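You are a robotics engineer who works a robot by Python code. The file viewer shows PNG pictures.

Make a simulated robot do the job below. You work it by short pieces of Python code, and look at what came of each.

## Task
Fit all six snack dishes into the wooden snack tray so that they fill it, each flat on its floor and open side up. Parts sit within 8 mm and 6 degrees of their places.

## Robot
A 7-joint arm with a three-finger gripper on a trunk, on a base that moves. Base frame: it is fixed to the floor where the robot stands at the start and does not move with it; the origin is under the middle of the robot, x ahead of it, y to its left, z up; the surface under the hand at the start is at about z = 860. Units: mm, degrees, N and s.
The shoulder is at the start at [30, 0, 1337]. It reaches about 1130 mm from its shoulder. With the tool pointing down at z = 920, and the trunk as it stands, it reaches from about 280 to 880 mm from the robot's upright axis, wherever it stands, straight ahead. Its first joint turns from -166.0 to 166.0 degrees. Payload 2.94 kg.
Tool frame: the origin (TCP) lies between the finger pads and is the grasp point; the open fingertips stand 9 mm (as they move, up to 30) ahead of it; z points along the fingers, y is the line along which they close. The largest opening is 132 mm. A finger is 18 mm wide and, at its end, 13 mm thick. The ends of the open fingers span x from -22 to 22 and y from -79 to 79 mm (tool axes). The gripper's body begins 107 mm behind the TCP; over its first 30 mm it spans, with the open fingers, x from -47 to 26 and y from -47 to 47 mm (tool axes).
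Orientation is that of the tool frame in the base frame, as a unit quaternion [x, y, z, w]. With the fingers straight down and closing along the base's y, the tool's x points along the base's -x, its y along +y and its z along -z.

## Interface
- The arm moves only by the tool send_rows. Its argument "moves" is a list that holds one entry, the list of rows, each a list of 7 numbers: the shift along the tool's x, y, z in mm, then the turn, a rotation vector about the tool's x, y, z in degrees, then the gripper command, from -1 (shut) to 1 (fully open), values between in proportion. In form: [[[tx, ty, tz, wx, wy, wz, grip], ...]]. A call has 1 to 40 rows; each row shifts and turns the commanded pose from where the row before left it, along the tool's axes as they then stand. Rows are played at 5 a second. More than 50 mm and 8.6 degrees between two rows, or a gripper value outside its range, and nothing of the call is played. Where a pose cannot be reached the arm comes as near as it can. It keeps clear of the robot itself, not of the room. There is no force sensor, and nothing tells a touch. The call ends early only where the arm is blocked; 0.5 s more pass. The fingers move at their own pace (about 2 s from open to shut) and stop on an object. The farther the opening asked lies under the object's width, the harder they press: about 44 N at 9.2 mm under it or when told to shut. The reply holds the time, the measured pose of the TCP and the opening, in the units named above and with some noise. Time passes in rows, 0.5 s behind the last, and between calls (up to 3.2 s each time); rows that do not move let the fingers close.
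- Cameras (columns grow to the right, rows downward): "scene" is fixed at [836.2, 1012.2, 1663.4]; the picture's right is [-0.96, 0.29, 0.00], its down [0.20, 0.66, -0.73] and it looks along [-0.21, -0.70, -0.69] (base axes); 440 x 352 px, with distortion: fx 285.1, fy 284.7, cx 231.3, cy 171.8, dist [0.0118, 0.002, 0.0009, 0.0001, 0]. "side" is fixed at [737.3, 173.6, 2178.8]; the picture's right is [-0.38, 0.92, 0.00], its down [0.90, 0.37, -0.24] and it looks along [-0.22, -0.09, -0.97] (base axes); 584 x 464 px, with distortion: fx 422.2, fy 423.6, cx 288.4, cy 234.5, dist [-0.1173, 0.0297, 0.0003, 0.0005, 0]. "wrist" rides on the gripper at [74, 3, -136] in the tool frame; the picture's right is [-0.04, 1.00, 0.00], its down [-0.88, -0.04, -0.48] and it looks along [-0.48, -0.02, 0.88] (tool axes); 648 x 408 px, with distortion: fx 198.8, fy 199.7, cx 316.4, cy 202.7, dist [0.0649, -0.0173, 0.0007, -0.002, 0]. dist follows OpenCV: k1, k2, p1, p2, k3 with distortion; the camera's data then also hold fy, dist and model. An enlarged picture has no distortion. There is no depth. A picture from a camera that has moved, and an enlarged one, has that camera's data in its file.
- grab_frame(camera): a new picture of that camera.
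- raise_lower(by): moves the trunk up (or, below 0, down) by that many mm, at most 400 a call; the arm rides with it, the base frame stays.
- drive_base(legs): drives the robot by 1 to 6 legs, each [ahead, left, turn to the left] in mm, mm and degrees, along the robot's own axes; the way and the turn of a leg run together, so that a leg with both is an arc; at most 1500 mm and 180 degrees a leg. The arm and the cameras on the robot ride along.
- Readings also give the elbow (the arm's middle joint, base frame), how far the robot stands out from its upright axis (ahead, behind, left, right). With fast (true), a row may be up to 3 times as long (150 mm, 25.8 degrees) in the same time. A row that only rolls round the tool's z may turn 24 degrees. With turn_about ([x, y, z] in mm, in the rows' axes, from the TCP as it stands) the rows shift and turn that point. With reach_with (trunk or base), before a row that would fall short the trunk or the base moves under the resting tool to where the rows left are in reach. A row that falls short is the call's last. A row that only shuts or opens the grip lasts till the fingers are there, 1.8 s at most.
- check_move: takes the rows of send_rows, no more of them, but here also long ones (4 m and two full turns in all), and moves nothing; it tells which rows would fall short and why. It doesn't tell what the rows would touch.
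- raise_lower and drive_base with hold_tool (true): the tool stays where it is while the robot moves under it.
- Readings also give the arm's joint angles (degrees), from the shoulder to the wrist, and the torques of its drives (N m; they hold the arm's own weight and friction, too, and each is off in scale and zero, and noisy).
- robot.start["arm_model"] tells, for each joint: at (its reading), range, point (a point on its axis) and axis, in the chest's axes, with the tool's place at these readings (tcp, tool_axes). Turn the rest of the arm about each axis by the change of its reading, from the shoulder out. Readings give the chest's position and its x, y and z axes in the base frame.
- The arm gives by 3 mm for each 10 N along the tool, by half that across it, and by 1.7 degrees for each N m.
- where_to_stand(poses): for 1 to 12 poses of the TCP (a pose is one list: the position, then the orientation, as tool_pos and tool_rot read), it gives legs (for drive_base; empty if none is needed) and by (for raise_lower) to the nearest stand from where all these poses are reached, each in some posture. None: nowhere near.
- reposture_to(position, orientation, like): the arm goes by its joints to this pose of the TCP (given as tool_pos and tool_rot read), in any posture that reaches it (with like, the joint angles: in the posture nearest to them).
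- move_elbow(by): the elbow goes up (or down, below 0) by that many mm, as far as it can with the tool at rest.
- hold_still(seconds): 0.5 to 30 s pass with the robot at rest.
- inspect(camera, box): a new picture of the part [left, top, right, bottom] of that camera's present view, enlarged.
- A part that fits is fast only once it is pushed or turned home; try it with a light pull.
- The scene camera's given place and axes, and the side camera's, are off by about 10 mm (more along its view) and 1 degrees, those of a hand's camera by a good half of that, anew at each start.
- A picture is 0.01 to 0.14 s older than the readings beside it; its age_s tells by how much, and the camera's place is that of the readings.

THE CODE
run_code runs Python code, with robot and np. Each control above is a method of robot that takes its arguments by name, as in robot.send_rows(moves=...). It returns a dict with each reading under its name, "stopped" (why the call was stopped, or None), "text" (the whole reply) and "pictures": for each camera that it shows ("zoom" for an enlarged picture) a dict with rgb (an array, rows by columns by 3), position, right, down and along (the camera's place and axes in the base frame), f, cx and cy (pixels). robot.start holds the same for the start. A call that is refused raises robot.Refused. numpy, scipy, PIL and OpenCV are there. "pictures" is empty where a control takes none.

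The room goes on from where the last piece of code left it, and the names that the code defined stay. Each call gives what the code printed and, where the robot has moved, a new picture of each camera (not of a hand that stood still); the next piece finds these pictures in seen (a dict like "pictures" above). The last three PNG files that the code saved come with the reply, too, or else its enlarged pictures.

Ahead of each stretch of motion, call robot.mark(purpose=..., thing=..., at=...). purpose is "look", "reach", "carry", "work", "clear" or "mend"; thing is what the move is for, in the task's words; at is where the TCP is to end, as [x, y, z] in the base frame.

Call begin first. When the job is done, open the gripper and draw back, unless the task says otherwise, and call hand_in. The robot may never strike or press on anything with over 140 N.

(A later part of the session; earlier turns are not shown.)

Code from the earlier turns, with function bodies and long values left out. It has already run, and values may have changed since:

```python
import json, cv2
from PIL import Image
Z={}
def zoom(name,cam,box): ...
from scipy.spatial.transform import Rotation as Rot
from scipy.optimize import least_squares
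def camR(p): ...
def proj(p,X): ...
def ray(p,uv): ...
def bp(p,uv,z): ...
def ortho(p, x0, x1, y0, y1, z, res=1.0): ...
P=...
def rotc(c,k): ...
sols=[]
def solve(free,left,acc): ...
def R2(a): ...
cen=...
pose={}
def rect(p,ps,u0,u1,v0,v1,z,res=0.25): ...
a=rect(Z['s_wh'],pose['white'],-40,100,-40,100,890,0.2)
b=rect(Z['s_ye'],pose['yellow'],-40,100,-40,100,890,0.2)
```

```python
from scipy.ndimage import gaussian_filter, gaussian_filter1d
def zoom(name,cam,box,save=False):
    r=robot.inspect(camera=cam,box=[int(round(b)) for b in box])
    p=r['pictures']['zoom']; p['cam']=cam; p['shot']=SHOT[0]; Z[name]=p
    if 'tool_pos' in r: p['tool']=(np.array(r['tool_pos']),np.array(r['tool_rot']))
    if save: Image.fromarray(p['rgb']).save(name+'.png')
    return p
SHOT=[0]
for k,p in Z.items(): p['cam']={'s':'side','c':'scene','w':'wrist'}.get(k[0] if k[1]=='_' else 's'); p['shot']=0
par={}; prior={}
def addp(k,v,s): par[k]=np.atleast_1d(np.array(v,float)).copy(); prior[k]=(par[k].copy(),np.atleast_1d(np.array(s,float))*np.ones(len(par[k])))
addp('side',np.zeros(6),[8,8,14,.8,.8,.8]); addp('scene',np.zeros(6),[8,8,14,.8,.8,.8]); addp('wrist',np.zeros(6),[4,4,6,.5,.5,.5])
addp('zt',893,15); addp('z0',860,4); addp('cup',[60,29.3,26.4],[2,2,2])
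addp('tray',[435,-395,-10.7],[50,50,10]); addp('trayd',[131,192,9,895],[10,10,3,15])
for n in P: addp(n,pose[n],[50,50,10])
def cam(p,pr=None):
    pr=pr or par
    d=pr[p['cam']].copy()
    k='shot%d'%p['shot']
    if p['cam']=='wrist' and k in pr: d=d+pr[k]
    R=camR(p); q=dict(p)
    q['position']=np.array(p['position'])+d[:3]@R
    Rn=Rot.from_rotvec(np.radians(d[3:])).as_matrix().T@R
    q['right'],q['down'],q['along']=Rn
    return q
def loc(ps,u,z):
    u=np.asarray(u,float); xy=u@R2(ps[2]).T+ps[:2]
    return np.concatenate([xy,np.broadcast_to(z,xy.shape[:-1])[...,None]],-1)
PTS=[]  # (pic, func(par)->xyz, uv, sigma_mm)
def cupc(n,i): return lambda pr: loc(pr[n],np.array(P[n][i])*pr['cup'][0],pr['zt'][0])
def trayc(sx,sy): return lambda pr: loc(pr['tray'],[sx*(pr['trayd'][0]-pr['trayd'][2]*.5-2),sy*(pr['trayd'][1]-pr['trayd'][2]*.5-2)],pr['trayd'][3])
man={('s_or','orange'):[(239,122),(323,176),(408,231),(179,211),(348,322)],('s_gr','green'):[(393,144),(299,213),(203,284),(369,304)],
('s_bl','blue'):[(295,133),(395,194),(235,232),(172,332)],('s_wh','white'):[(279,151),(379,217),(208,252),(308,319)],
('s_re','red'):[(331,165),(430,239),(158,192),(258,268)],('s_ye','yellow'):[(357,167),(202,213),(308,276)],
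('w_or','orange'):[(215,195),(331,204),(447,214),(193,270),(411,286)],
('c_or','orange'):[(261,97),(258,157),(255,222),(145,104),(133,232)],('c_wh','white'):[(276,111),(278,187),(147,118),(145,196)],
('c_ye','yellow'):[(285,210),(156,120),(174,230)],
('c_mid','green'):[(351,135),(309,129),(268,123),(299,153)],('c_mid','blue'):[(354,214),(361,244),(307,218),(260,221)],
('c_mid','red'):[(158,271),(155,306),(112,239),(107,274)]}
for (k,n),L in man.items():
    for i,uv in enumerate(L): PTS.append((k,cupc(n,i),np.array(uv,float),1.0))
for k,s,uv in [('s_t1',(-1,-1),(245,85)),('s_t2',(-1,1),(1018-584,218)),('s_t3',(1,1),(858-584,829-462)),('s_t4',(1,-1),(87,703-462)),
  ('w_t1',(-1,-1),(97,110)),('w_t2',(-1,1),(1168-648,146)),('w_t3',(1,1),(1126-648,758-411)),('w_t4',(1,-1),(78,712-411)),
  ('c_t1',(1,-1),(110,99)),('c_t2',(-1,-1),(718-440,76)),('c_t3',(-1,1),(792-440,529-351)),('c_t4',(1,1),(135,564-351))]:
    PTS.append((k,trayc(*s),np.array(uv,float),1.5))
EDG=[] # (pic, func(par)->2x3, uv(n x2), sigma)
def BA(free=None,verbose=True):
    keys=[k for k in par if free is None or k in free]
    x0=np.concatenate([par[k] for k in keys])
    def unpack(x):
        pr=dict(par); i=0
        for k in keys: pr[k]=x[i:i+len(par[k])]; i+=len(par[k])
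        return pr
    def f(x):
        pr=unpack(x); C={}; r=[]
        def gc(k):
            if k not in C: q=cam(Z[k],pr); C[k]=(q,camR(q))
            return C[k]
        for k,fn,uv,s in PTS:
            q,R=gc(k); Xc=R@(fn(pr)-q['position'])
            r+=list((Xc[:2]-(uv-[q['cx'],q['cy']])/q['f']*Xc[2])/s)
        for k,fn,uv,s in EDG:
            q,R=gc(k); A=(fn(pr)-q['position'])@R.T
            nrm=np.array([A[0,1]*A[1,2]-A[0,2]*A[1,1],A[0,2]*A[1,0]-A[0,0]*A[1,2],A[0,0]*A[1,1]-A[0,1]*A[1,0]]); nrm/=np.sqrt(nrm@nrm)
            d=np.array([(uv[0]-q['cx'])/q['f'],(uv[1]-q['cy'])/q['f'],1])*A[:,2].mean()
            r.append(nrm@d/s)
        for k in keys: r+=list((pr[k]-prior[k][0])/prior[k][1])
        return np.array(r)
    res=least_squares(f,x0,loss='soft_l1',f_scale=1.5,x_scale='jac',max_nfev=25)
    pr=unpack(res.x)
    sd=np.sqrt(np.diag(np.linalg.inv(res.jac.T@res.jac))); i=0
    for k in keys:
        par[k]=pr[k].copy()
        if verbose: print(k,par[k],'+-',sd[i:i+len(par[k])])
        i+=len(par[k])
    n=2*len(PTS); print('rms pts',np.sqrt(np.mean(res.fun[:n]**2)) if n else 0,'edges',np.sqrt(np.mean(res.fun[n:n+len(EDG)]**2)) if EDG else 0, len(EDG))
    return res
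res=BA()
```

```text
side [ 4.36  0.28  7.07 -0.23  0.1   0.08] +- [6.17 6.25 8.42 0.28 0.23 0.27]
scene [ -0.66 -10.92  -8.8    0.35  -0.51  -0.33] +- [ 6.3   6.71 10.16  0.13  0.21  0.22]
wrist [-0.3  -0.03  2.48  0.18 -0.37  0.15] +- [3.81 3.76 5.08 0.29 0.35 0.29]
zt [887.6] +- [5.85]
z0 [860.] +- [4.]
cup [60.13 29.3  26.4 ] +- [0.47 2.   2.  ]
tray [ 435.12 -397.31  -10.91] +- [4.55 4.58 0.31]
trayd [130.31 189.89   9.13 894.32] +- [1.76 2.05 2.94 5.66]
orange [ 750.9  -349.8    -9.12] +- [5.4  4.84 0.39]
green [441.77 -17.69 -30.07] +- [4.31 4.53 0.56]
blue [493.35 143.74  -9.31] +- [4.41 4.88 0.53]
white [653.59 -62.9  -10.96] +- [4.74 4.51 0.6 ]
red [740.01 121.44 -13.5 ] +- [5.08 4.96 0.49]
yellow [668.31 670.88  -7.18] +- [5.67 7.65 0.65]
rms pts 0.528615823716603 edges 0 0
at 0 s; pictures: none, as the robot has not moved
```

```python
DIRS=[(1,0),(-1,0),(0,1),(0,-1)]
def dishT(n,pr,key=None):
    return pr[key or n]
def cupedge(n,i,d,inner,t0,t1,key=None,zkey='zt'):
    c=np.array(P[n][i],float); d=np.array(d,float); t=np.array([-d[1],d[0]])
    def fn(pr):
        h=pr['cup'][2 if inner else 1]; m=c*pr['cup'][0]+d*h
        return loc(pr[key or n],np.array([m+t*t0,m+t*t1]),pr[zkey][0])
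    return fn
def trayedge(d,inner,t0,t1,dz=-2.0,bottom=False):
    d=np.array(d,float); t=np.array([-d[1],d[0]])
    def fn(pr):
        h=pr['trayd'][0 if d[0] else 1]-(pr['trayd'][2] if inner else 0); m=d*h
        return loc(pr['tray'],np.array([m+t*t0,m+t*t1]),pr['z0'][0]+3 if bottom else pr['trayd'][3]+dz)
    return fn
def measure(k,fn,w=1.4,thr=8,pr=None):
    p=Z[k]; q=cam(p,pr); A=fn(pr or par); uv=proj(q,A)
    H,W=p['rgb'].shape[:2]
    dep=((A-q['position'])@camR(q)[2])
    if dep.min()<30: return None
    s=q['f']/dep.mean()
    t=uv[1]-uv[0]; L=np.linalg.norm(t)
    if L<6: return None
    t/=L; nn=np.array([-t[1],t[0]])
    wp=max(w*s,2.0); off=np.arange(-wp-3,wp+3.01,0.25)
    G=uv[0]+np.linspace(0,L,24)[:,None,None]*t+off[None,:,None]*nn
    if G[...,0].min()<1 or G[...,1].min()<1 or G[...,0].max()>W-2 or G[...,1].max()>H-2: return None
    if p.get('mask') is not None and p['mask'][G[...,1].astype(int),G[...,0].astype(int)].any(): return None
    G=G.astype(np.float32)
    I=cv2.remap(p['rgb'].astype(np.float32),G[...,0],G[...,1],cv2.INTER_LINEAR)
    pf=np.median(I,axis=0)
    g=np.linalg.norm(gaussian_filter1d(pf,3,axis=0,order=1),axis=1)*4
    ok=np.abs(off)<=wp
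    pk=[j for j in range(1,len(g)-1) if ok[j] and g[j]>=g[j-1] and g[j]>g[j+1]]
    if not pk: return None
    j=max(pk,key=lambda j:g[j]*np.exp(-0.3*(off[j]/wp)**2))
    if g[j]<thr*0.4: return None
    o=off[j]+0.25*0.5*(g[j-1]-g[j+1])/(g[j-1]-2*g[j]+g[j+1])
    return uv.mean(0)+o*nn
def dish_edges(k,n,w=1.4,key=None,zkey='zt',only_occ=False):
    out=[]; q=cam(Z[k]); ps=par[key or n]
    for i,c in enumerate(P[n]):
        for d in DIRS:
            nb=(c[0]+d[0],c[1]+d[1]) in P[n]
            nw=R2(ps[2])@np.array(d,float)
            for inner in (0,1):
                if nb and not inner: continue
                for t0,t1 in((-20,0),(0,20)):
                    fn=cupedge(n,i,d,inner,t0,t1,key,zkey); v=q['position']-fn(par).mean(0); sl=(v[:2]@nw)/v[2]
                    occ=(sl>0.1) if inner else (sl<0.08)
                    if only_occ and not occ: continue
                    m=measure(k,fn,w)
                    if m is not None: out.append((k,fn,m,0.3 if occ else 0.7))
    return out
def tray_edges(k,w=2.5,inner_too=True):
    out=[]; q=cam(Z[k])
    for d in DIRS:
        Lh=(par['trayd'][1] if d[0] else par['trayd'][0])-18
        ts=np.linspace(-Lh,Lh,9 if d[0] else 7); nw=R2(par['tray'][2])@np.array(d,float)
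        for t0,t1 in zip(ts[:-1],ts[1:]):
            for inner in ((0,1) if inner_too else (0,)):
                fn=trayedge(d,inner,t0,t1); v=q['position']-fn(par).mean(0); sl=(v[:2]@nw)/v[2]
                occ=(sl>0.1) if inner else (sl<-0.02)
                if not occ: continue
                m=measure(k,fn,w,thr=4)
                if m is not None: out.append((k,fn,m,0.4))
    return out
def overlay(k,sc=1.5,names=(),tray=False):
    p=Z[k]; q=cam(p); im=cv2.resize(p['rgb'],None,fx=sc,fy=sc,interpolation=cv2.INTER_CUBIC)
    def ln(A,col):
        uv=(proj(q,A)+.5)*sc-.5
        if np.abs(uv).max()<1e4: cv2.line(im,tuple((uv[0]*16).astype(int)),tuple((uv[1]*16).astype(int)),col,1,cv2.LINE_AA,4)
    for n in names:
        key,zkey=None,'zt'
        if isinstance(n,tuple): n,key,zkey=n
        for i in range(len(P[n])):
            for d in DIRS:
                for inner in(0,1): ln(cupedge(n,i,d,inner,-20,20,key,zkey)(par),(0,255,255))
    if tray:
        for d in DIRS:
            Lh=(par['trayd'][1] if d[0] else par['trayd'][0])-12
            for inner in(0,1): ln(trayedge(d,inner,-Lh,Lh)(par),(0,255,255))
    for kk,fn,uv,s in EDG:
        if kk==k: cv2.circle(im,tuple((((uv+.5)*sc-.5)*16).astype(int)),28,(255,0,255),-1,cv2.LINE_AA,4)
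    return im
def tile(ims,cols=2,name='o.png'):
    h=max(i.shape[0] for i in ims); w=max(i.shape[1] for i in ims); rows=(len(ims)+cols-1)//cols
    o=np.zeros((rows*h,cols*w,3),np.uint8)
    for j,i in enumerate(ims): o[j//cols*h:j//cols*h+i.shape[0],j%cols*w:j%cols*w+i.shape[1]]=i
    Image.fromarray(o).save(name)
m=np.zeros((411,648),bool); m[140:,230:]=True; Z['w_t2']['mask']=m
m=np.zeros((411,648),bool); m[:230,450:]=True; m[:,590:]=True; Z['w_t3']['mask']=m
DV=[('s_or','orange'),('s_gr','green'),('s_bl','blue'),('s_wh','white'),('s_re','red'),('s_ye','yellow'),('w_or','orange'),('c_or','orange'),('c_wh','white'),('c_ye','yellow')]
TV=['s_t1','s_t2','s_t3','s_t4','w_t1','w_t2','w_t3','w_t4','c_t1','c_t2','c_t3','c_t4']
for it in range(2):
    EDG[:]=[]
    for k,n in DV: EDG+=dish_edges(k,n,only_occ=k[0]!='s')
    for k in TV: EDG+=tray_edges(k,3.0 if it==0 else 2)
    res=BA(verbose=it==1)
tile([overlay('s_wh',1.1,['white']),overlay('w_or',1,['orange']),overlay('c_or',1.4,['orange']),overlay('s_t3',1.1,tray=True),overlay('w_t1',1,tray=True),overlay('c_t3',1.3,tray=True)])
```

```text
rms pts 0.7032571648318333 edges 1.218332290906224 449
side [-0.42  2.55 18.56  0.07  0.26  0.06] +- [4.42 4.69 8.34 0.1  0.09 0.24]
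scene [  1.86 -20.2    1.95   0.26  -0.44  -0.39] +- [6.04 6.32 9.78 0.04 0.18 0.18]
wrist [ 1.52  0.2   2.56  0.27 -0.23  0.18] +- [3.9  3.7  5.01 0.1  0.15 0.23]
zt [892.18] +- [5.5]
z0 [860.] +- [4.]
cup [59.44 29.04 26.27] +- [0.42 0.21 0.19]
tray [ 431.9  -394.88  -11.  ] +- [3.97 3.78 0.26]
trayd [128.45 188.05   8.68 900.88] +- [0.96 1.36 0.5  5.48]
orange [ 744.36 -348.37   -9.19] +- [4.84 3.98 0.26]
green [438.35 -19.74 -29.96] +- [3.68 3.97 0.28]
blue [489.38 139.47  -9.24] +- [3.85 4.56 0.26]
white [648.17 -64.27 -10.91] +- [4.24 3.99 0.27]
red [733.51 117.74 -13.55] +- [4.63 4.68 0.27]
yellow [662.37 661.07  -7.65] +- [5.24 7.51 0.27]
rms pts 0.7942642601556842 edges 0.8756017969251068 459
at 0 s; pictures: o.png
```

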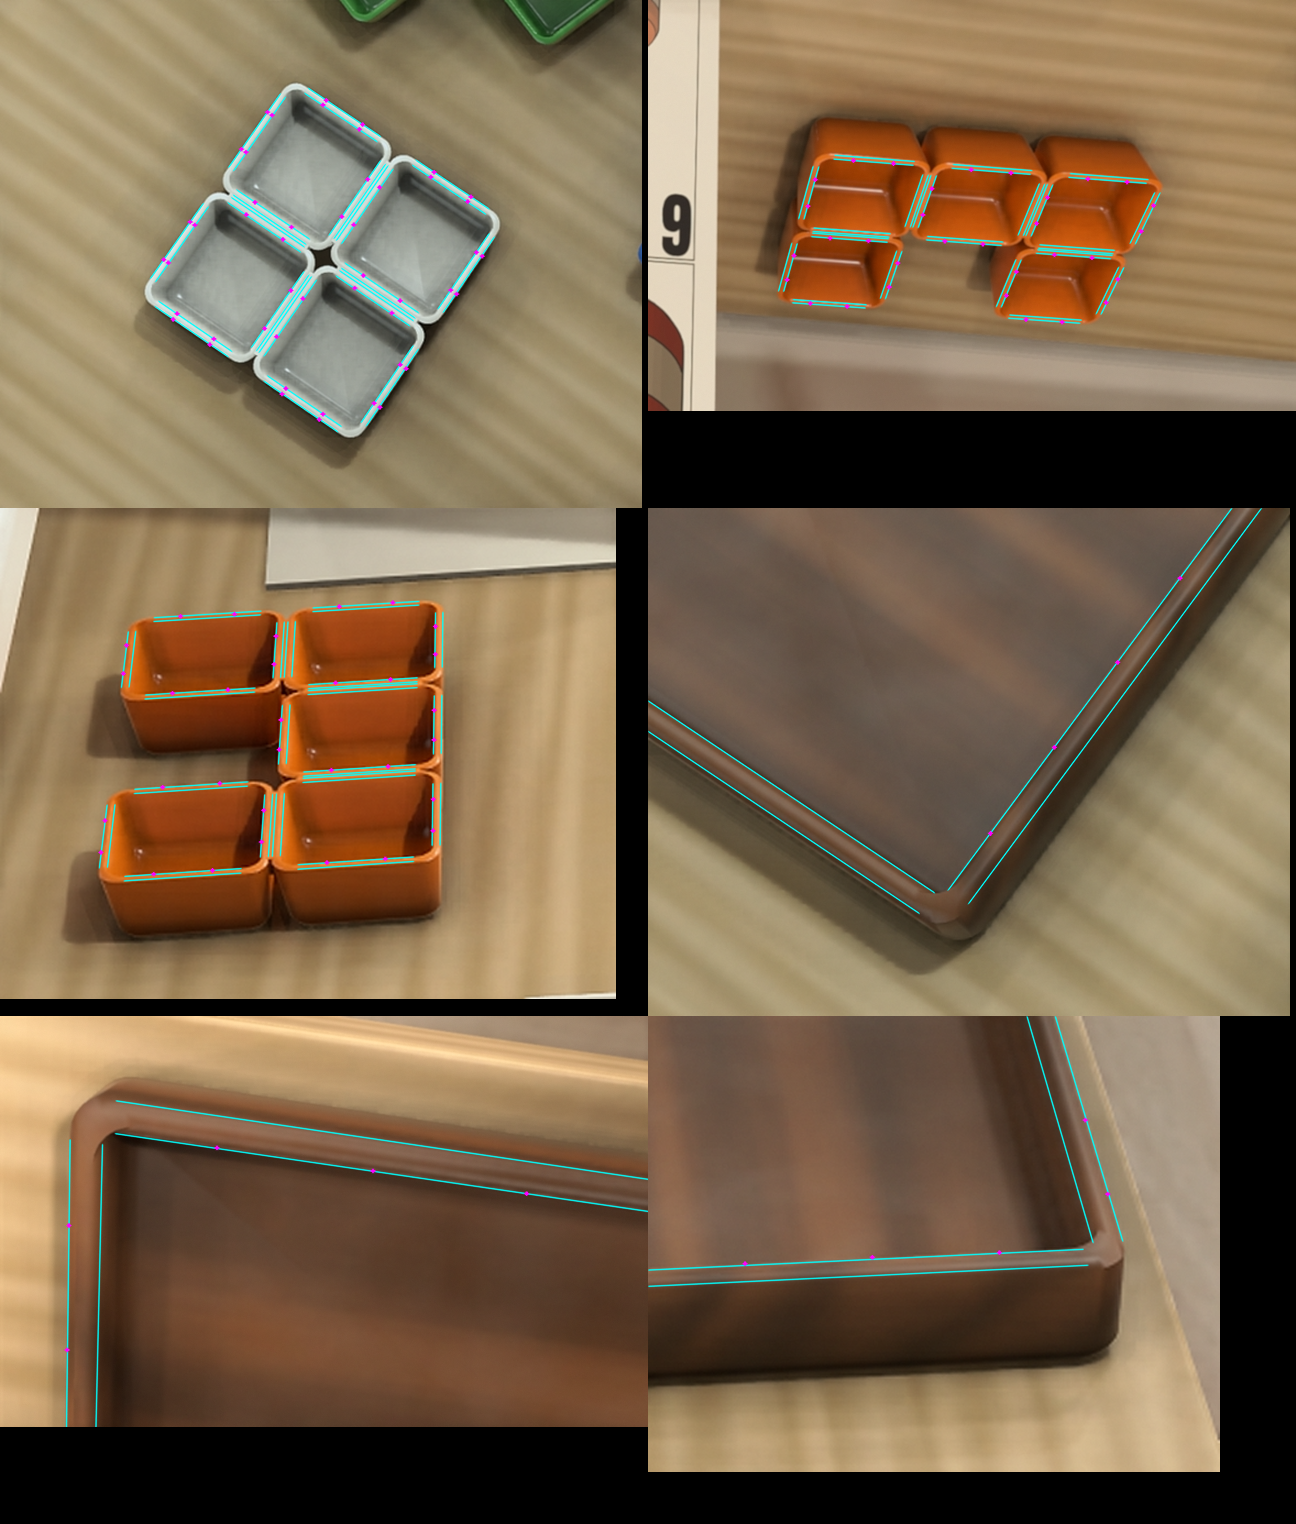

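```python
def tri(obs):
    A=np.zeros((3,3)); b=np.zeros(3); L=[]
    for k,uv in obs:
        q=cam(Z[k]); d=ray(q,uv)[0]; M=np.eye(3)-np.outer(d,d); A+=M; b+=M@q['position']; L.append((M,q['position']))
    X=np.linalg.solve(A,b); return X,[round(float(np.linalg.norm(M@(X-o))),1) for M,o in L]
print('sign bottom front',tri([('s_sign',(283,143)),('c_sign',(310,170))]))
print('sign top',tri([('s_sign',(163,179)),('c_sign',(240,76))]))
print('sign foot back',tri([('s_sign',(224,225)),('c_sign',(239,175))]))
print('foot back',tri([('s_or',(82,108)),('c_or',(191,55))]))
# sill: corner seen in the scene picture, front edge in the side picture
q=cam(Z['c_sign']); 
for z in (900,950,1000,1050):
    print(z,bp(q,[(169,312),(224,62)],z)[:,:2].ravel(),bp(cam(Z['s_sign']),[(0,128),(425,461)],z)[:,:2].ravel())
# heights: cup's lower front edge and the tray's lower front edge in the scene pictures
q=cam(Z['c_or']); 
for z in (855,858,861,864):
    X=bp(q,[(140,303),(260,296)],z); print(z,(X[:,:2]-par['orange'][:2])@R2(par['orange'][2])-[0,2*59.44])
q=cam(Z['c_t3'])
for z in (855,858,861,864):
    X=bp(q,[(100,276),(250,270)],z); print('tray',z,(X[:,:2]-par['tray'][:2])@R2(par['tray'][2]))
def Rdown(psi): return Rot.from_euler('z',psi,degrees=True)*Rot.from_quat([0,1,0,0])
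def pz(x,y,z,psi): return [x,y,z]+list(Rdown(psi).as_quat())
print(robot.where_to_stand(poses=[pz(754,-290,905,-9),pz(508,-500,910,-191),pz(508,-500,1000,-191),pz(776,169,905,-103),pz(776,169,1000,-103)])['text'])
print(robot.where_to_stand(poses=[pz(700,716,905,-97),pz(700,716,1050,-97),pz(370,-260,910,-11)])['text'])
```

```text
sign bottom front (array([ 584.57, -418.52,  870.52]), [2.7, 2.7])
sign top (array([ 732.8 , -437.75, 1132.76]), [3.0, 3.0])
sign foot back (array([ 769.45, -447.08,  869.39]), [0.4, 0.4])
foot back (array([ 772.17, -446.43,  867.02]), [0.2, 0.2])
900 [  967.02    90.83   725.48 -1195.37] [ 766.57 -905.32  991.45   69.44]
950 [  958.2    149.23   732.21 -1054.17] [ 765.34 -862.56  981.3    73.53]
1000 [ 949.38  207.63  738.94 -912.98] [ 764.11 -819.79  971.15   77.61]
1050 [ 940.56  266.04  745.67 -771.78] [ 762.89 -777.03  961.     81.7 ]
855 [[61.58  8.7 ]
 [ 2.21  9.78]]
858 [[60.88 13.14]
 [ 1.72 14.21]]
861 [[60.18 17.58]
 [ 1.24 18.64]]
864 [[59.48 22.01]
 [ 0.76 23.08]]
tray 855 [[-29.97 169.43]
 [-87.75 170.38]]
tray 858 [[-29.41 174.08]
 [-86.97 175.03]]
tray 861 [[-28.84 178.73]
 [-86.2  179.68]]
tray 864 [[-28.27 183.38]
 [-85.42 184.33]]
legs: [[150.0, 0.0, 0.0]]
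by: 0.0
legs: [[225.0, 225.0, 0.0]]
by: 0.0
at 0 s; pictures: scene, wrist, side
```

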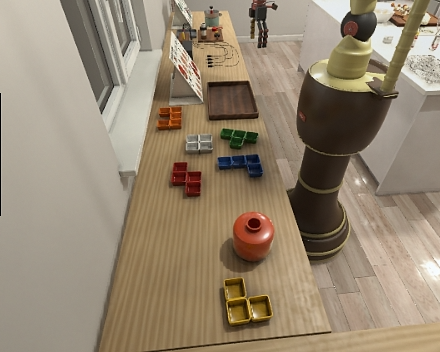

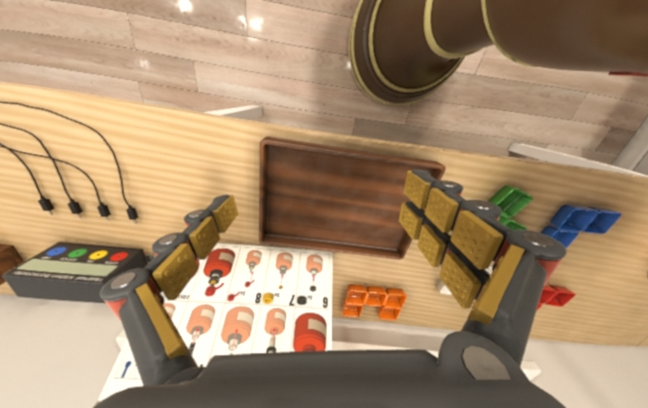

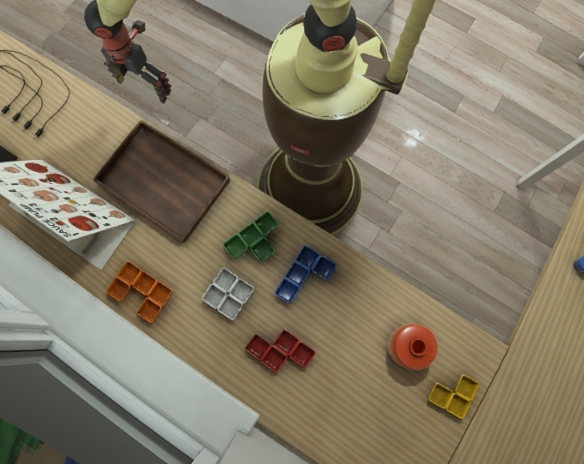

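```python
ST={'pos':np.array(robot.start['tool_pos']),'rot':Rot.from_quat(robot.start['tool_rot']),'psi':0.0,'w':132.0}
def gcmd(w): return float(np.clip(w/66.0-1,-1,1))
def upd(r,psi=None):
    ST['pos']=np.array(r['tool_pos']); ST['rot']=Rot.from_quat(r['tool_rot']); ST['r']=r
    y=ST['rot'].apply([0,1,0]); a=np.degrees(np.arctan2(-y[0],y[1])); ref=ST['psi'] if psi is None else psi
    ST['psi']=ref+(a-ref+180)%360-180
def rows_from(poses,p0=None,r0=None):
    p=ST['pos'] if p0 is None else p0; R=ST['rot'] if r0 is None else r0; rows=[]
    for q,Rq,w in poses:
        rows.append([float(v) for v in R.inv().apply(q-p)]+[float(v) for v in np.degrees((R.inv()*Rq).as_rotvec())]+[gcmd(w)]); p,R=q,Rq
    return rows
def chk(wps):
    poses=[]; psi=ST['psi']; p=ST['pos']
    for x,y,z,ps in wps:
        q=np.array([x,y,z],float); n=max(1,int(np.ceil(abs(ps-psi)/90)))
        for i in range(1,n+1): poses.append((p+(q-p)*i/n,Rdown(psi+(ps-psi)*i/n),80))
        p,psi=q,ps
    return robot.check_move(moves=[rows_from(poses)])['text']
print(chk([(560,-280,1080,-5),(754,-290,980,-9),(754,-290,905,-9),(754,-290,960,-9),(520,-260,980,-100),(508,-500,960,-191),(508,-500,910,-191)]))
print(chk([(560,-100,1080,-60),(776,169,980,-103),(776,169,905,-103),(776,169,960,-103),(400,-510,960,-191)]))
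for p in [pz(754,-290,905,-9),pz(754,-290,980,-9),pz(508,-500,910,-191),pz(508,-500,1000,-191),pz(776,169,905,-103),pz(776,169,1000,-103),pz(700,716,905,-97)]:
    print(np.array(p[:3]),robot.where_to_stand(poses=[p])['text'].replace('\n',' '))
```

```text
every row is in reach
every row is in reach
[ 754 -290  905] legs: [[150.0, 0.0, 0.0]] by: 0.0
[ 754 -290  980] legs: [[75.0, -75.0, 0.0]] by: 0.0
[ 508 -500  910] legs: [] by: -100.0
[ 508 -500 1000] legs: [] by: 0.0
[776 169 905] legs: [[75.0, 75.0, 0.0]] by: 0.0
[ 776  169 1000] legs: [[75.0, 0.0, 0.0]] by: 0.0
[700 716 905] legs: [[225.0, 225.0, 0.0]] by: 0.0
at 0 s; pictures: scene, wrist, side
```

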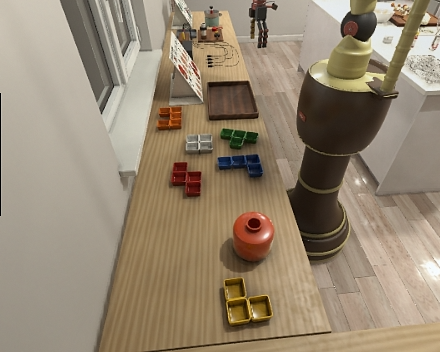

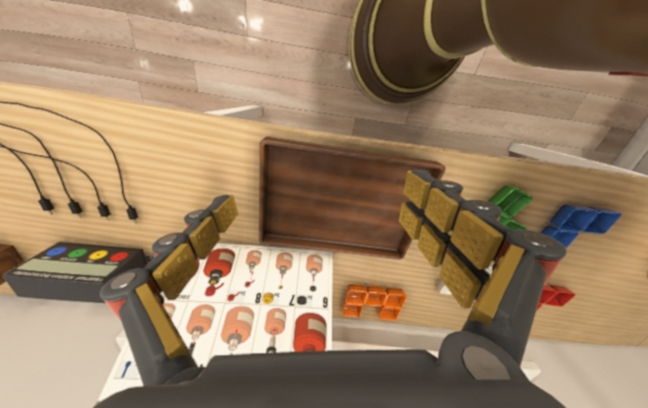

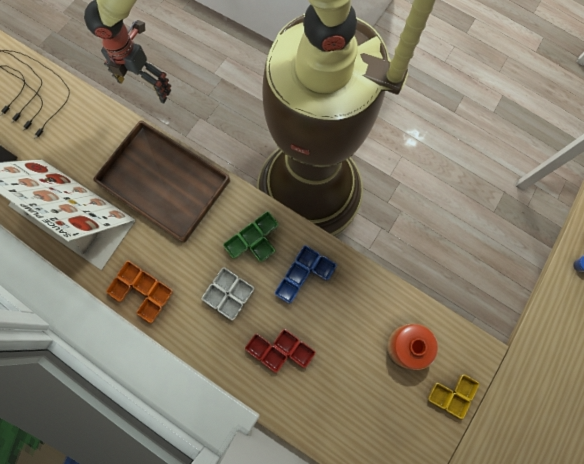

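```python
def smooth_path(pts,rad=60):
    pts=[np.array(p,float) for p in pts]; out=[pts[0]]
    for i in range(1,len(pts)-1):
        a,b,c=pts[i-1],pts[i],pts[i+1]; la,lc=np.linalg.norm(b-a),np.linalg.norm(c-b)
        rr=rad[i-1] if hasattr(rad,'__len__') else rad
        s=b+(a-b)/la*min(rr,la*(0.5 if i>1 else 1)); e=b+(c-b)/lc*min(rr,lc*(0.5 if i<len(pts)-2 else 1))
        for t in np.linspace(0,1,20): out.append((1-t)**2*s+2*t*(1-t)*b+t*t*e)
    out.append(pts[-1]); out=np.array(out)
    s=np.r_[0,np.cumsum(np.linalg.norm(np.diff(out,axis=0),axis=1))]
    ss=np.linspace(0,s[-1],400)
    return np.stack([np.interp(ss,s+np.arange(len(s))*1e-9,out[:,j]) for j in range(3)],1),ss
def plan(wps,psi=None,w=None,rad=60,turn=(0,1),wat=0.0,vmax=44,acc=12,Rend=None,w0=None,v0=0):
    # smooth path through wps; yaw turned between the path lengths turn=(from,to) (fractions), opening w set from length wat (mm) on
    X,s=smooth_path([ST['pos']]+list(wps),rad); psi0=ST['psi']; psi=psi0 if psi is None else psi
    w0=ST['w'] if w0 is None else w0; w=w0 if w is None else w
    u=np.clip((s/s[-1]-turn[0])/(turn[1]-turn[0]),0,1); u=gaussian_filter1d(u,10,mode='nearest'); u=(u-u[0])/(u[-1]-u[0])
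    Y=psi0+(psi-psi0)*u
    ds=np.maximum(np.diff(s),np.abs(np.diff(Y))*vmax/8.2); L=np.r_[0,np.cumsum(ds)]
    v=np.minimum(vmax,np.sqrt(2*acc*np.minimum(L+v0**2/(2*acc),L[-1]-L)+1e-6)); T=np.r_[0,np.cumsum(ds/np.maximum(0.5*(v[1:]+v[:-1]),1e-3))]
    n=max(1,int(np.ceil(T[-1]))); tt=np.linspace(0,T[-1],n+1)[1:]
    e0=(Rdown(psi0).inv()*ST['rot']).as_rotvec(); e1=np.zeros(3) if Rend is None else (Rdown(psi).inv()*Rend).as_rotvec()
    poses=[]
    for t in tt:
        f=np.interp(t,T,L)/L[-1]
        poses.append((np.array([np.interp(t,T,X[:,j]) for j in range(3)]),Rdown(np.interp(t,T,Y))*Rot.from_rotvec(e0*(1-f)+e1*f),w if np.interp(t,T,s)>=wat else w0))
    return poses,psi,w
def show(r):
    e=np.degrees((ST['rot']*Rdown(ST['psi']).inv()).as_rotvec())
    print('t',r['t'],'stopped',r['stopped'],'pos',r['tool_pos'],'psi %.2f'%ST['psi'],'tilt',e[:2],'width',r['width'],'\n  q',r['joint angles'],'tq',r['joint torques'],'chest',r['chest position'])
def run(pl,pre=(),post=()):
    poses,psi,w=pl; poses=list(pre)+list(poses)+list(post)
    rows=rows_from(poses); assert len(rows)<=40,len(rows)
    r=robot.send_rows(moves=[rows]); upd(r,psi); ST['w']=poses[-1][2]; SHOT[0]+=1; show(r); return r
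def grasp_xy(n,c): return loc(par[n],np.array(c,float)*par['cup'][0],0.)[:2]
g=grasp_xy('orange',(0,1)); print(g)
robot.mark(purpose='reach',thing='orange snack dish',at=[float(g[0]),float(g[1]),900.])
pl=plan([(560,-290,1080),(g[0],g[1],1010),(g[0],g[1],965)],psi=par['orange'][2],w=90,rad=[150,60])
print(len(pl[0])); r=run(pl)
```

```text
[ 753.85 -289.7 ]
17
t 4.6 stopped None pos [752.2, -287.1, 966.0] psi -8.83 tilt [-0.13 -0.22] width 89.4 
  q [21.8, 58.0, 19.8, 50.0, 0.2, 51.6, -13.0] tq [0.5, -45.02, -36.23, -10.26, 0.06, 0.05, 0.21] chest [8.6, -2.4, 1335.3]
at 5 s; pictures: scene, wrist, side
```

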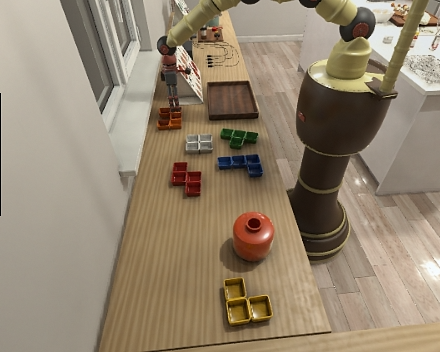

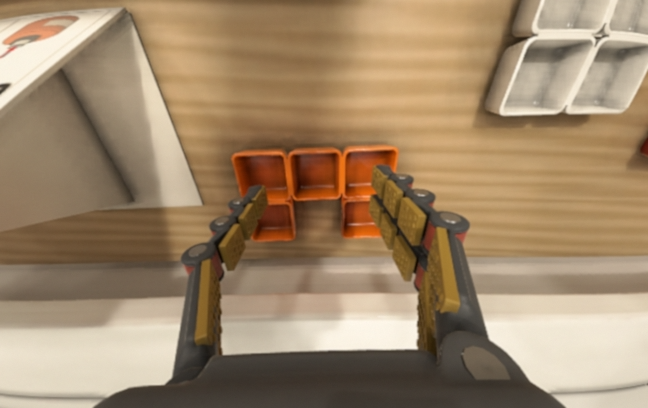

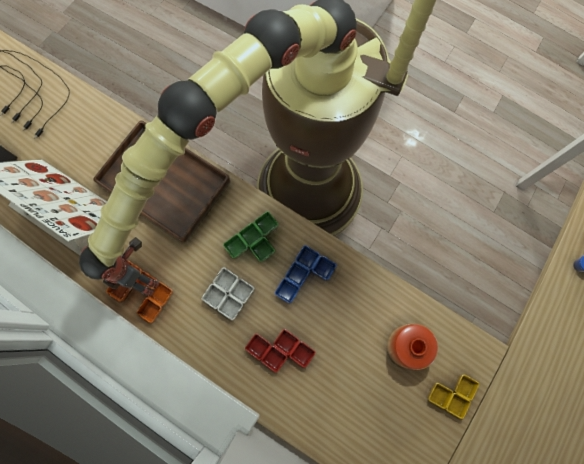

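```python
p=zoom('w1_or','wrist',[220,130,410,250],True)
zoom('w1_wh','wrist',[475,0,647,125])
zoom('w1_f1','wrist',[215,170,305,227]); zoom('w1_f2','wrist',[345,155,455,225])
zoom('c1_h','scene',[145,80,205,135]); zoom('s1_h','side',[90,230,190,330])
r=robot.grab_frame(camera='wrist'); print(r['text']); print({k:v for k,v in r['pictures']['wrist'].items() if k!='rgb'})
print({k:v for k,v in p.items() if k!='rgb'})
tile([overlay('w1_or',1,['orange']),overlay('w1_wh',1,['white']),Z['w1_f1']['rgb'],Z['w1_f2']['rgb'],Z['c1_h']['rgb'],Z['s1_h']['rgb']])
```

```text
taken
{'position': array([ 679.4, -272.1, 1104.5]), 'right': array([ 0.2 ,  0.98, -0.  ]), 'down': array([ 0.86, -0.17,  0.48]), 'along': array([ 0.47, -0.1 , -0.88]), 'f': 198.8, 'cx': 316.4, 'cy': 202.7, 'fy': 199.7, 'dist': array([ 0.06, -0.02,  0.  , -0.  ,  0.  ]), 'model': 'radial', 'age_s': 0.046}
{'position': array([ 679.4, -272.1, 1104.5]), 'right': array([ 0.2 ,  0.98, -0.  ]), 'down': array([ 0.86, -0.17,  0.48]), 'along': array([ 0.47, -0.1 , -0.88]), 'f': 687.2, 'cx': 327.7, 'cy': 248.3, 'age_s': 0.046, 'cam': 'wrist', 'shot': 1}
at 5 s; pictures: w1_or.png, o.png
```

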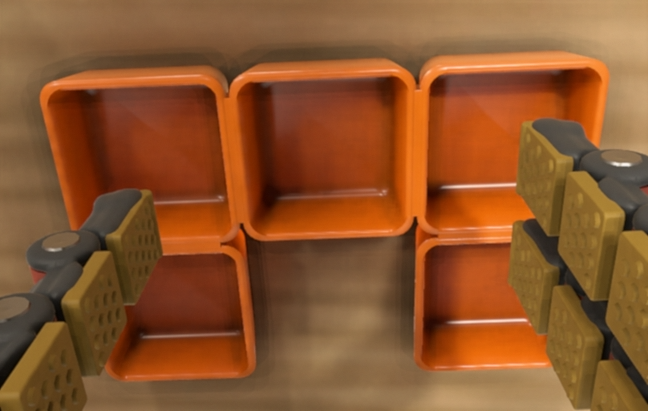

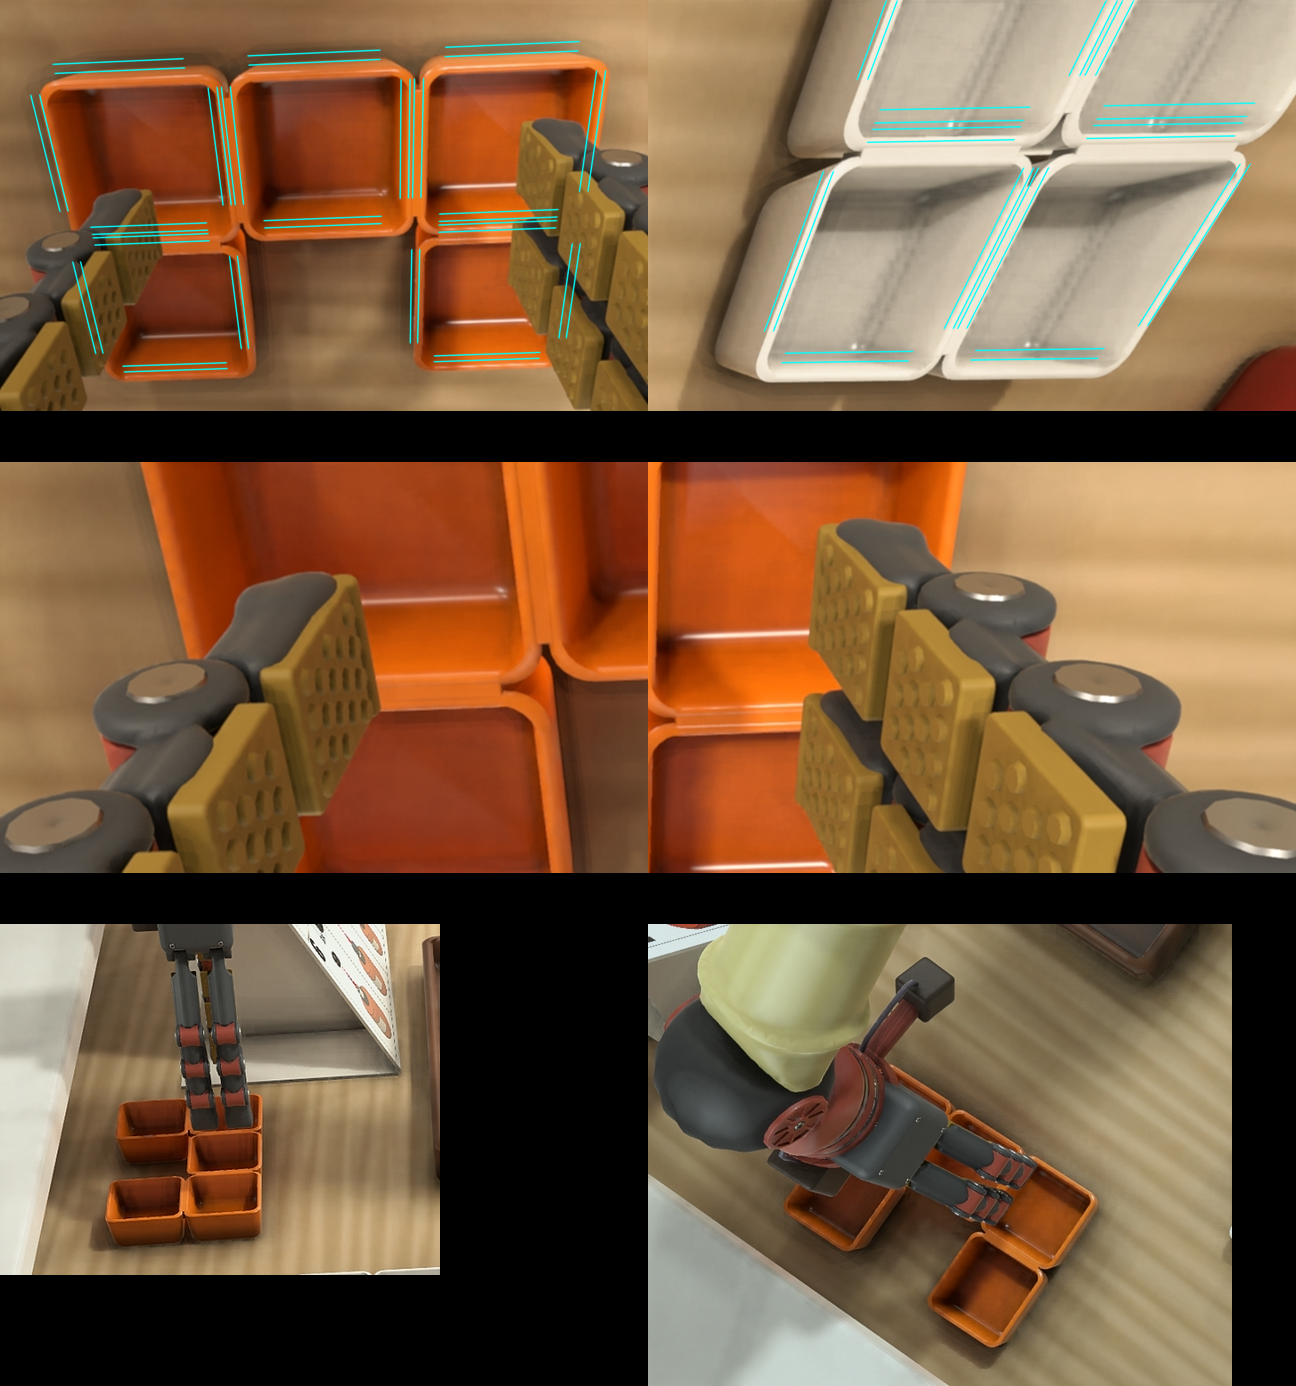

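```python
def toolpic(k,pos=None,rot=None):
    p=dict(Z[k]); pos=ST['pos'] if pos is None else pos; Ri=(ST['rot'] if rot is None else rot).inv()
    p['position']=Ri.apply(np.array(p['position'])-pos)
    for a in('right','down','along'): p[a]=Ri.apply(np.array(p[a]))
    p['shot']=-1; Z['T'+k]=p; return p
p=toolpic('w1_f1'); toolpic('w1_f2'); print(p['position'],p['along'])
p=toolpic('w_t2',np.array(robot.start['tool_pos']),Rot.from_quat(robot.start['tool_rot'])); toolpic('w_t3',np.array(robot.start['tool_pos']),Rot.from_quat(robot.start['tool_rot'])); print(p['position'],p['along'])
addp('pad',[8.7,24,13,0],[0.6,4,0.4,1.0])  # half width, length, finger spacing, face offset
addp('tip90',[22,0],[8,2]); addp('tip132',[9,0],[1.0,2])
def padpt(key,w,f,sx,base):
    def fn(pr):
        hw,L,sp,o=pr['pad']; zt,tilt=pr[key]
        y=(w/2+o+(tilt if base else 0))*(-1 if f==0 else 1)
        return np.array([[0,sp,-sp][f]+sx*hw,y,zt-(L if base else 0)])
    return fn
for k,f,sx,b,uv in [('Tw1_f1',0,1,0,(355,116)),('Tw1_f1',0,-1,0,(380,249)),('Tw1_f1',0,1,1,(287,210)),('Tw1_f1',0,-1,1,(322,351)),
 ('Tw1_f2',1,1,0,(171,65)),('Tw1_f2',1,-1,0,(161,184)),('Tw1_f2',1,1,1,(232,130)),('Tw1_f2',1,-1,1,(220,258)),('Tw1_f2',2,1,0,(157,235)),('Tw1_f2',2,-1,0,(149,324)),('Tw1_f2',2,1,1,(215,314))]:
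    PTS.append((k,padpt('tip90',89.6,f,sx,b),np.array(uv,float),0.5))
for k,f,sx,b,uv in [('Tw_t2',1,1,0,(276,168)),('Tw_t2',1,-1,0,(249,328)),('Tw_t2',1,1,1,(403,263)),('Tw_t3',2,-1,0,(463,86)),('Tw_t3',2,-1,1,(564,211))]:
    PTS.append((k,padpt('tip132',132.1,f,sx,b),np.array(uv,float),0.5))
addp('shot0',np.zeros(6),[.5,.5,.5,.12,.12,.12]); addp('shot1',np.zeros(6),[.5,.5,.5,.12,.12,.12])
def rimc(n,i,d): return lambda pr: loc(pr[n],np.array(P[n][i])*pr['cup'][0]+np.array(d)*(pr['cup'][1]-2.6),pr['zt'][0])
n0=len(PTS)
for k,n,i,d,uv in [('w1_or','orange',0,(-1,-1),(48,90)),('w1_or','orange',2,(-1,1),(601,64)),('w1_or','orange',3,(1,1),(248,371)),('w1_or','orange',4,(1,-1),(422,363)),
   ('w1_wh','white',2,(1,-1),(116,372)),('w1_wh','white',3,(-1,1),(590,158)),('w1_wh','white',2,(-1,-1),(190,165))]:
    PTS.append((k,rimc(n,i,d),np.array(uv,float),0.5))
res=BA(verbose=False); del PTS[n0:]
def fmask(k,w,ztip,grow=3):
    # mask of the fingers in a wrist picture
    p=Z[k]; q=cam(p); m=np.zeros(p['rgb'].shape[:2],np.uint8)
    for x0,x1,sg in((-9,9,-1),(-22,22,1)):
        for (za,ya0,ya1),(zb,yb0,yb1) in (((0,0,13),(25,0,19)),((25,0,24),(60,3,34)),((60,3,34),(120,0,45))):
            B=np.array([[x+np.sign(x)*grow,sg*(w/2+y),ztip-z+(grow if z==0 else 0)] for x in(x0,x1) for z,ys in((za,(ya0-grow,ya1+grow)),(zb,(yb0-grow,yb1+grow))) for y in ys])
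            uv=proj(q,ST['rot'].apply(B)+ST['pos']); cv2.fillConvexPoly(m,cv2.convexHull(np.clip(uv,-5000,5000).astype(np.int32)),1)
    p['mask']=m>0
fmask('w1_or',89.6,par['tip90'][0])
for it in range(2):
    EDG[:]=[e for e in EDG if e[0] not in('w1_or','w1_wh')]
    EDG+=dish_edges('w1_or','orange',1.2,only_occ=True)+dish_edges('w1_wh','white',1.2,only_occ=True)
    res=BA(verbose=it==1)
print(res.fun[2*len(PTS)-32:2*len(PTS)].reshape(-1,2).T)
tile([overlay('w1_or',1,['orange']),overlay('w1_wh',1,['white'])])
print(grasp_xy('orange',(0,1)))
```

```text
[  73.67    3.41 -138.81] [-0.47 -0.02  0.88]
[  75.07    2.8  -135.65] [-0.48 -0.02  0.88]
rms pts 0.8374378402115232 edges 0.8843017722650792 459
rms pts 0.7989482377698541 edges 0.8701644013105251 494
side [-0.11  6.95  9.68  0.07  0.29  0.15] +- [1.92 2.51 2.55 0.09 0.07 0.11]
scene [ -2.74 -13.45  -9.3    0.26  -0.37  -0.32] +- [2.77 1.94 2.83 0.04 0.09 0.09]
wrist [-1.42 -1.58  3.79  0.21 -0.2   0.26] +- [0.37 0.64 1.97 0.12 0.11 0.11]
zt [887.02] +- [1.94]
z0 [860.] +- [4.]
cup [60.05 29.33 26.52] +- [0.11 0.06 0.06]
tray [ 433.58 -397.21  -11.09] +- [1.05 0.67 0.12]
trayd [129.67 189.88   8.7  895.71] +- [0.39 0.43 0.48 1.97]
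orange [ 749.34 -350.75   -9.27] +- [1.14 0.6  0.12]
green [440.82 -18.29 -30.05] +- [1.16 0.9  0.16]
blue [492.65 142.43  -9.34] +- [1.32 1.05 0.14]
white [652.69 -63.63 -11.01] +- [1.16 0.74 0.14]
red [739.19 120.04 -13.65] +- [1.37 1.   0.14]
yellow [668.27 668.97  -7.75] +- [2.12 1.87 0.15]
pad [ 8.72 23.89 12.81 -0.08] +- [0.17 0.63 0.22 0.62]
tip90 [20.37  1.38] +- [1.22 0.33]
tip132 [8.94 1.55] +- [0.97 0.49]
shot0 [ 0.09  0.14 -0.04  0.   -0.03 -0.01] +- [0.49 0.49 0.48 0.1  0.1  0.09]
shot1 [-0.1  -0.15  0.04 -0.    0.03 -0.03] +- [0.49 0.49 0.48 0.1  0.1  0.09]
rms pts 0.7989770249264592 edges 0.8705377183049493 494
[[ 0.07 -0.08  0.38 -0.42  0.3   0.29  0.52 -0.19  0.18 -0.03 -0.57 -0.    0.01  0.13 -0.33 -0.28]
 [-0.09 -0.61 -0.2   0.37 -0.13 -0.48 -0.84 -0.08 -0.37  3.67  0.1   1.18  0.06  0.49 -0.99  0.13]]
[ 759.01 -291.49]
at 5 s; pictures: o.png
```

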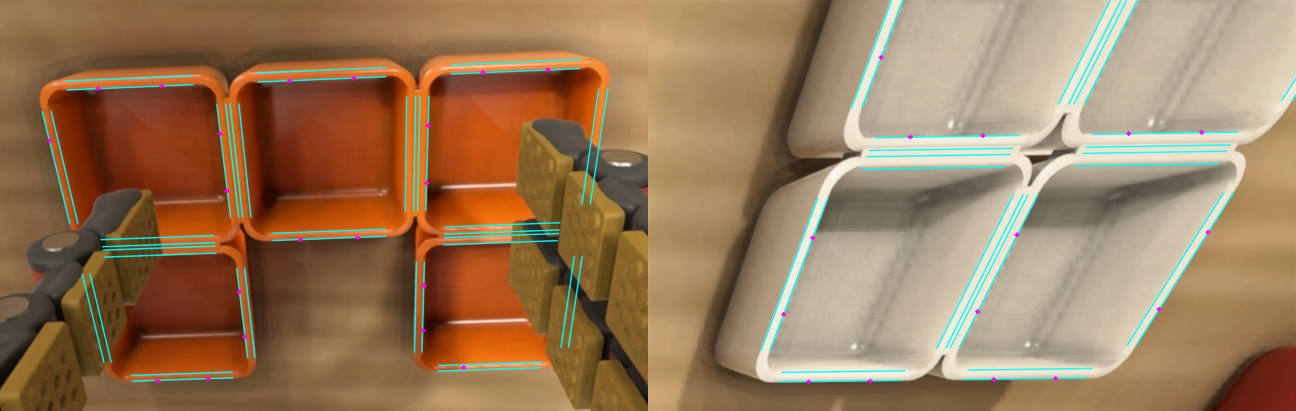

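```python
r=robot.hold_still(seconds=0.5); print(r['text'])
g=robot.grab_frame(camera='wrist'); p=g['pictures']['wrist']; print(g.keys()); print(p['position'],p['along'].tolist(),p['right'].tolist())
print(seen['wrist']['position'], ST['r']['pictures']['wrist']['position'] if ST['r']['pictures'] else None)
Ri=Rot.from_quat(r['tool_rot']).inv(); print(Ri.apply(p['position']-np.array(r['tool_pos'])),Ri.apply(p['along']).tolist())
```

```text
t: 5.2
tool_pos: [752.0, -286.7, 966.1]
tool_rot: [0.077, 0.997, -0.001, 0.002]
width: 89.4
joint angles: [21.8, 57.9, 19.9, 50.1, 0.2, 51.5, -13.0]
joint torques: [0.22, -44.66, -36.21, -10.97, 0.1, 0.3, 0.18]
elbow: [413.8, -156.4, 1462.0]
trunk travel left (down, up): [-401.0, 139.0]
robot x, y, heading: [0.8, -2.0, 0.0]
stands out: [814.0, 270.0, 270.0, 354.0]
chest position: [8.7, -2.5, 1335.3]
chest axes: [[1.0, 0.0, -0.0066], [0.0, 1.0, 0.0015], [0.0066, -0.0015, 1.0]]
dict_keys(['stopped', 'text', 'taken', 'pictures'])
[ 679.2 -271.6 1104.5] [0.4679, -0.0953, -0.8786] [0.1978, 0.9802, -0.001]
[ 679.4 -272.1 1104.5] None
[  73.68    3.51 -138.71] [-0.47334083772775043, -0.02084187648695975, 0.8806046374643356]
at 5 s; pictures: scene, wrist, side
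```

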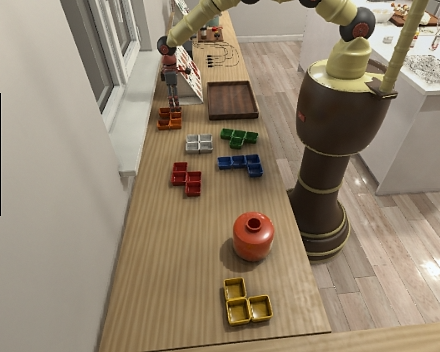

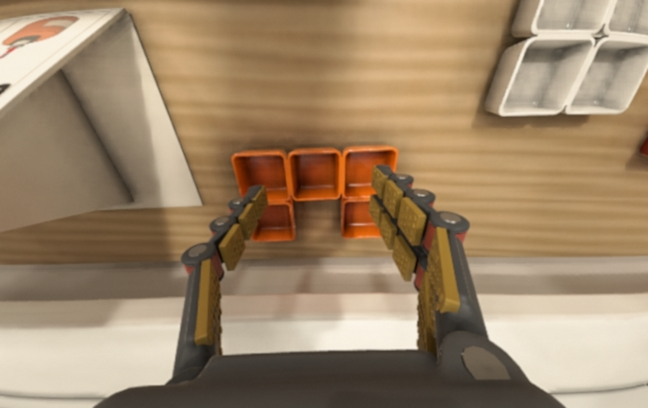

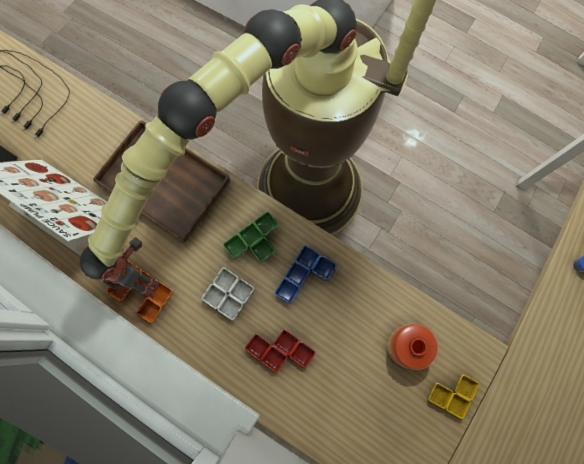

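```python
import copy
TOOL={0:(np.array(robot.start['tool_pos']),Rot.from_quat(robot.start['tool_rot'])),1:(ST['pos'].copy(),ST['rot'])}
CAMG={0:(np.array(Z['w_or']['position']),camR(Z['w_or'])),1:(np.array(Z['w1_or']['position']),camR(Z['w1_or']))}
for s in (0,1): print(TOOL[s][1].inv().apply(CAMG[s][0]-TOOL[s][0]), np.round(TOOL[s][1].inv().apply(CAMG[s][1]),4).tolist())
T0p=np.array([74.3,3.0,-136.0]); T0R=Rot.from_matrix([TOOL[s][1].inv().apply(CAMG[s][1]) for s in (0,1)]).mean().as_matrix()
def setcams(mode):
    for k,p in Z.items():
        if p['cam']!='wrist': continue
        s=p['shot']
        if s==-1: pos,R=T0p,T0R
        elif s not in CAMG: continue
        elif mode=='A': pos,R=CAMG[s]
        elif mode=='B': pos,R=TOOL[s][0]+TOOL[s][1].apply(T0p),TOOL[s][1].apply(T0R)
        p['position']=pos.copy(); p['right'],p['down'],p['along']=R
for mode in 'BA':
    setcams(mode); res=BA(verbose=False); print(mode,res.cost,{k:par[k] for k in('wrist','zt','cup','orange','tray','tip90','tip132','shot0','shot1')})
    q=cam(Z['w1_or']); qt=cam(Z['Tw1_f1'])
    X=loc(par['orange'],np.array([[0,0],[0,1],[0,2]])*par['cup'][0],par['zt'][0])
    print('cups in tool frame',((X-q['position'])@camR(q).T)@camR(qt)+qt['position'])
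```

```text
[  75.07    2.8  -135.65] [[-0.0427, 0.9991, -0.0022], [-0.8787, -0.0386, -0.4759], [-0.4755, -0.0184, 0.8795]]
[  73.67    3.41 -138.81] [[-0.0449, 0.999, -0.0005], [-0.8796, -0.0398, -0.474], [-0.4735, -0.0209, 0.8805]]
rms pts 0.784177058396136 edges 0.869267098102201 494
B 163.01601576603343 {'wrist': array([-1.28, -1.94,  2.93,  0.25, -0.18,  0.24]), 'zt': array([885.4]), 'cup': array([60.08, 29.34, 26.53]), 'orange': array([ 748.49, -350.51,   -9.23]), 'tray': array([ 432.76, -397.2 ,  -11.05]), 'tip90': array([25.23,  1.52]), 'tip132': array([8.85, 1.31]), 'shot0': array([ 0.05, -0.21,  0.28,  0.07, -0.01, -0.05]), 'shot1': array([-0.04,  0.2 , -0.28, -0.06,  0.02,  0.  ])}
cups in tool frame [[ -5.48 -63.1   81.14]
 [ -5.91  -3.02  81.05]
 [ -6.33  57.05  80.97]]
rms pts 0.7913234852005749 edges 0.8704260288069301 494
A 162.47966459843502 {'wrist': array([-1.23, -2.1 ,  3.07,  0.2 , -0.2 ,  0.25]), 'zt': array([887.38]), 'cup': array([60.06, 29.34, 26.52]), 'orange': array([ 748.64, -350.4 ,   -9.26]), 'tray': array([ 432.84, -396.92,  -11.09]), 'tip90': array([25.23,  1.53]), 'tip132': array([8.87, 1.32]), 'shot0': array([ 0.09,  0.14, -0.04,  0.01, -0.03, -0.  ]), 'shot1': array([-0.11, -0.15,  0.05, -0.  ,  0.03, -0.03])}
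cups in tool frame [[ -5.61 -63.11  81.41]
 [ -6.03  -3.05  81.27]
 [ -6.46  57.    81.13]]
at 5 s; pictures: none, as the robot has not moved
```

```python
upd(r)
def w2t(k,X):
    q=cam(Z[k]); qt=cam(Z['Tw1_f1'])
    return ((np.asarray(X)-q['position'])@camR(q).T)@camR(qt)+qt['position']
tgt=ST['pos']+ST['rot'].apply([-6.0,-3.05,68.5]); print(tgt)
robot.mark(purpose='reach',thing='orange snack dish',at=[float(v) for v in tgt])
pl=plan([tgt+[0,0,35],tgt],psi=ST['psi']-0.41,rad=15,turn=(0,0.5),vmax=22,acc=7); print(len(pl[0]))
r=run(pl)
zoom('w2_or','wrist',[180,140,460,315],True); zoom('c2','scene',[145,90,205,138],True)
```

```text
[ 757.72 -290.79  897.63]
7
t 6.8 stopped None pos [757.5, -292.9, 897.8] psi -9.40 tilt [0.25 0.21] width 89.4 
  q [22.0, 66.8, 18.4, 44.1, 0.2, 50.5, -12.7] tq [1.01, -46.53, -36.01, -9.54, 0.11, 0.01, 0.17] chest [9.1, -2.6, 1335.4]
at 7 s; pictures: scene, wrist, side, w2_or.png, c2.png
```

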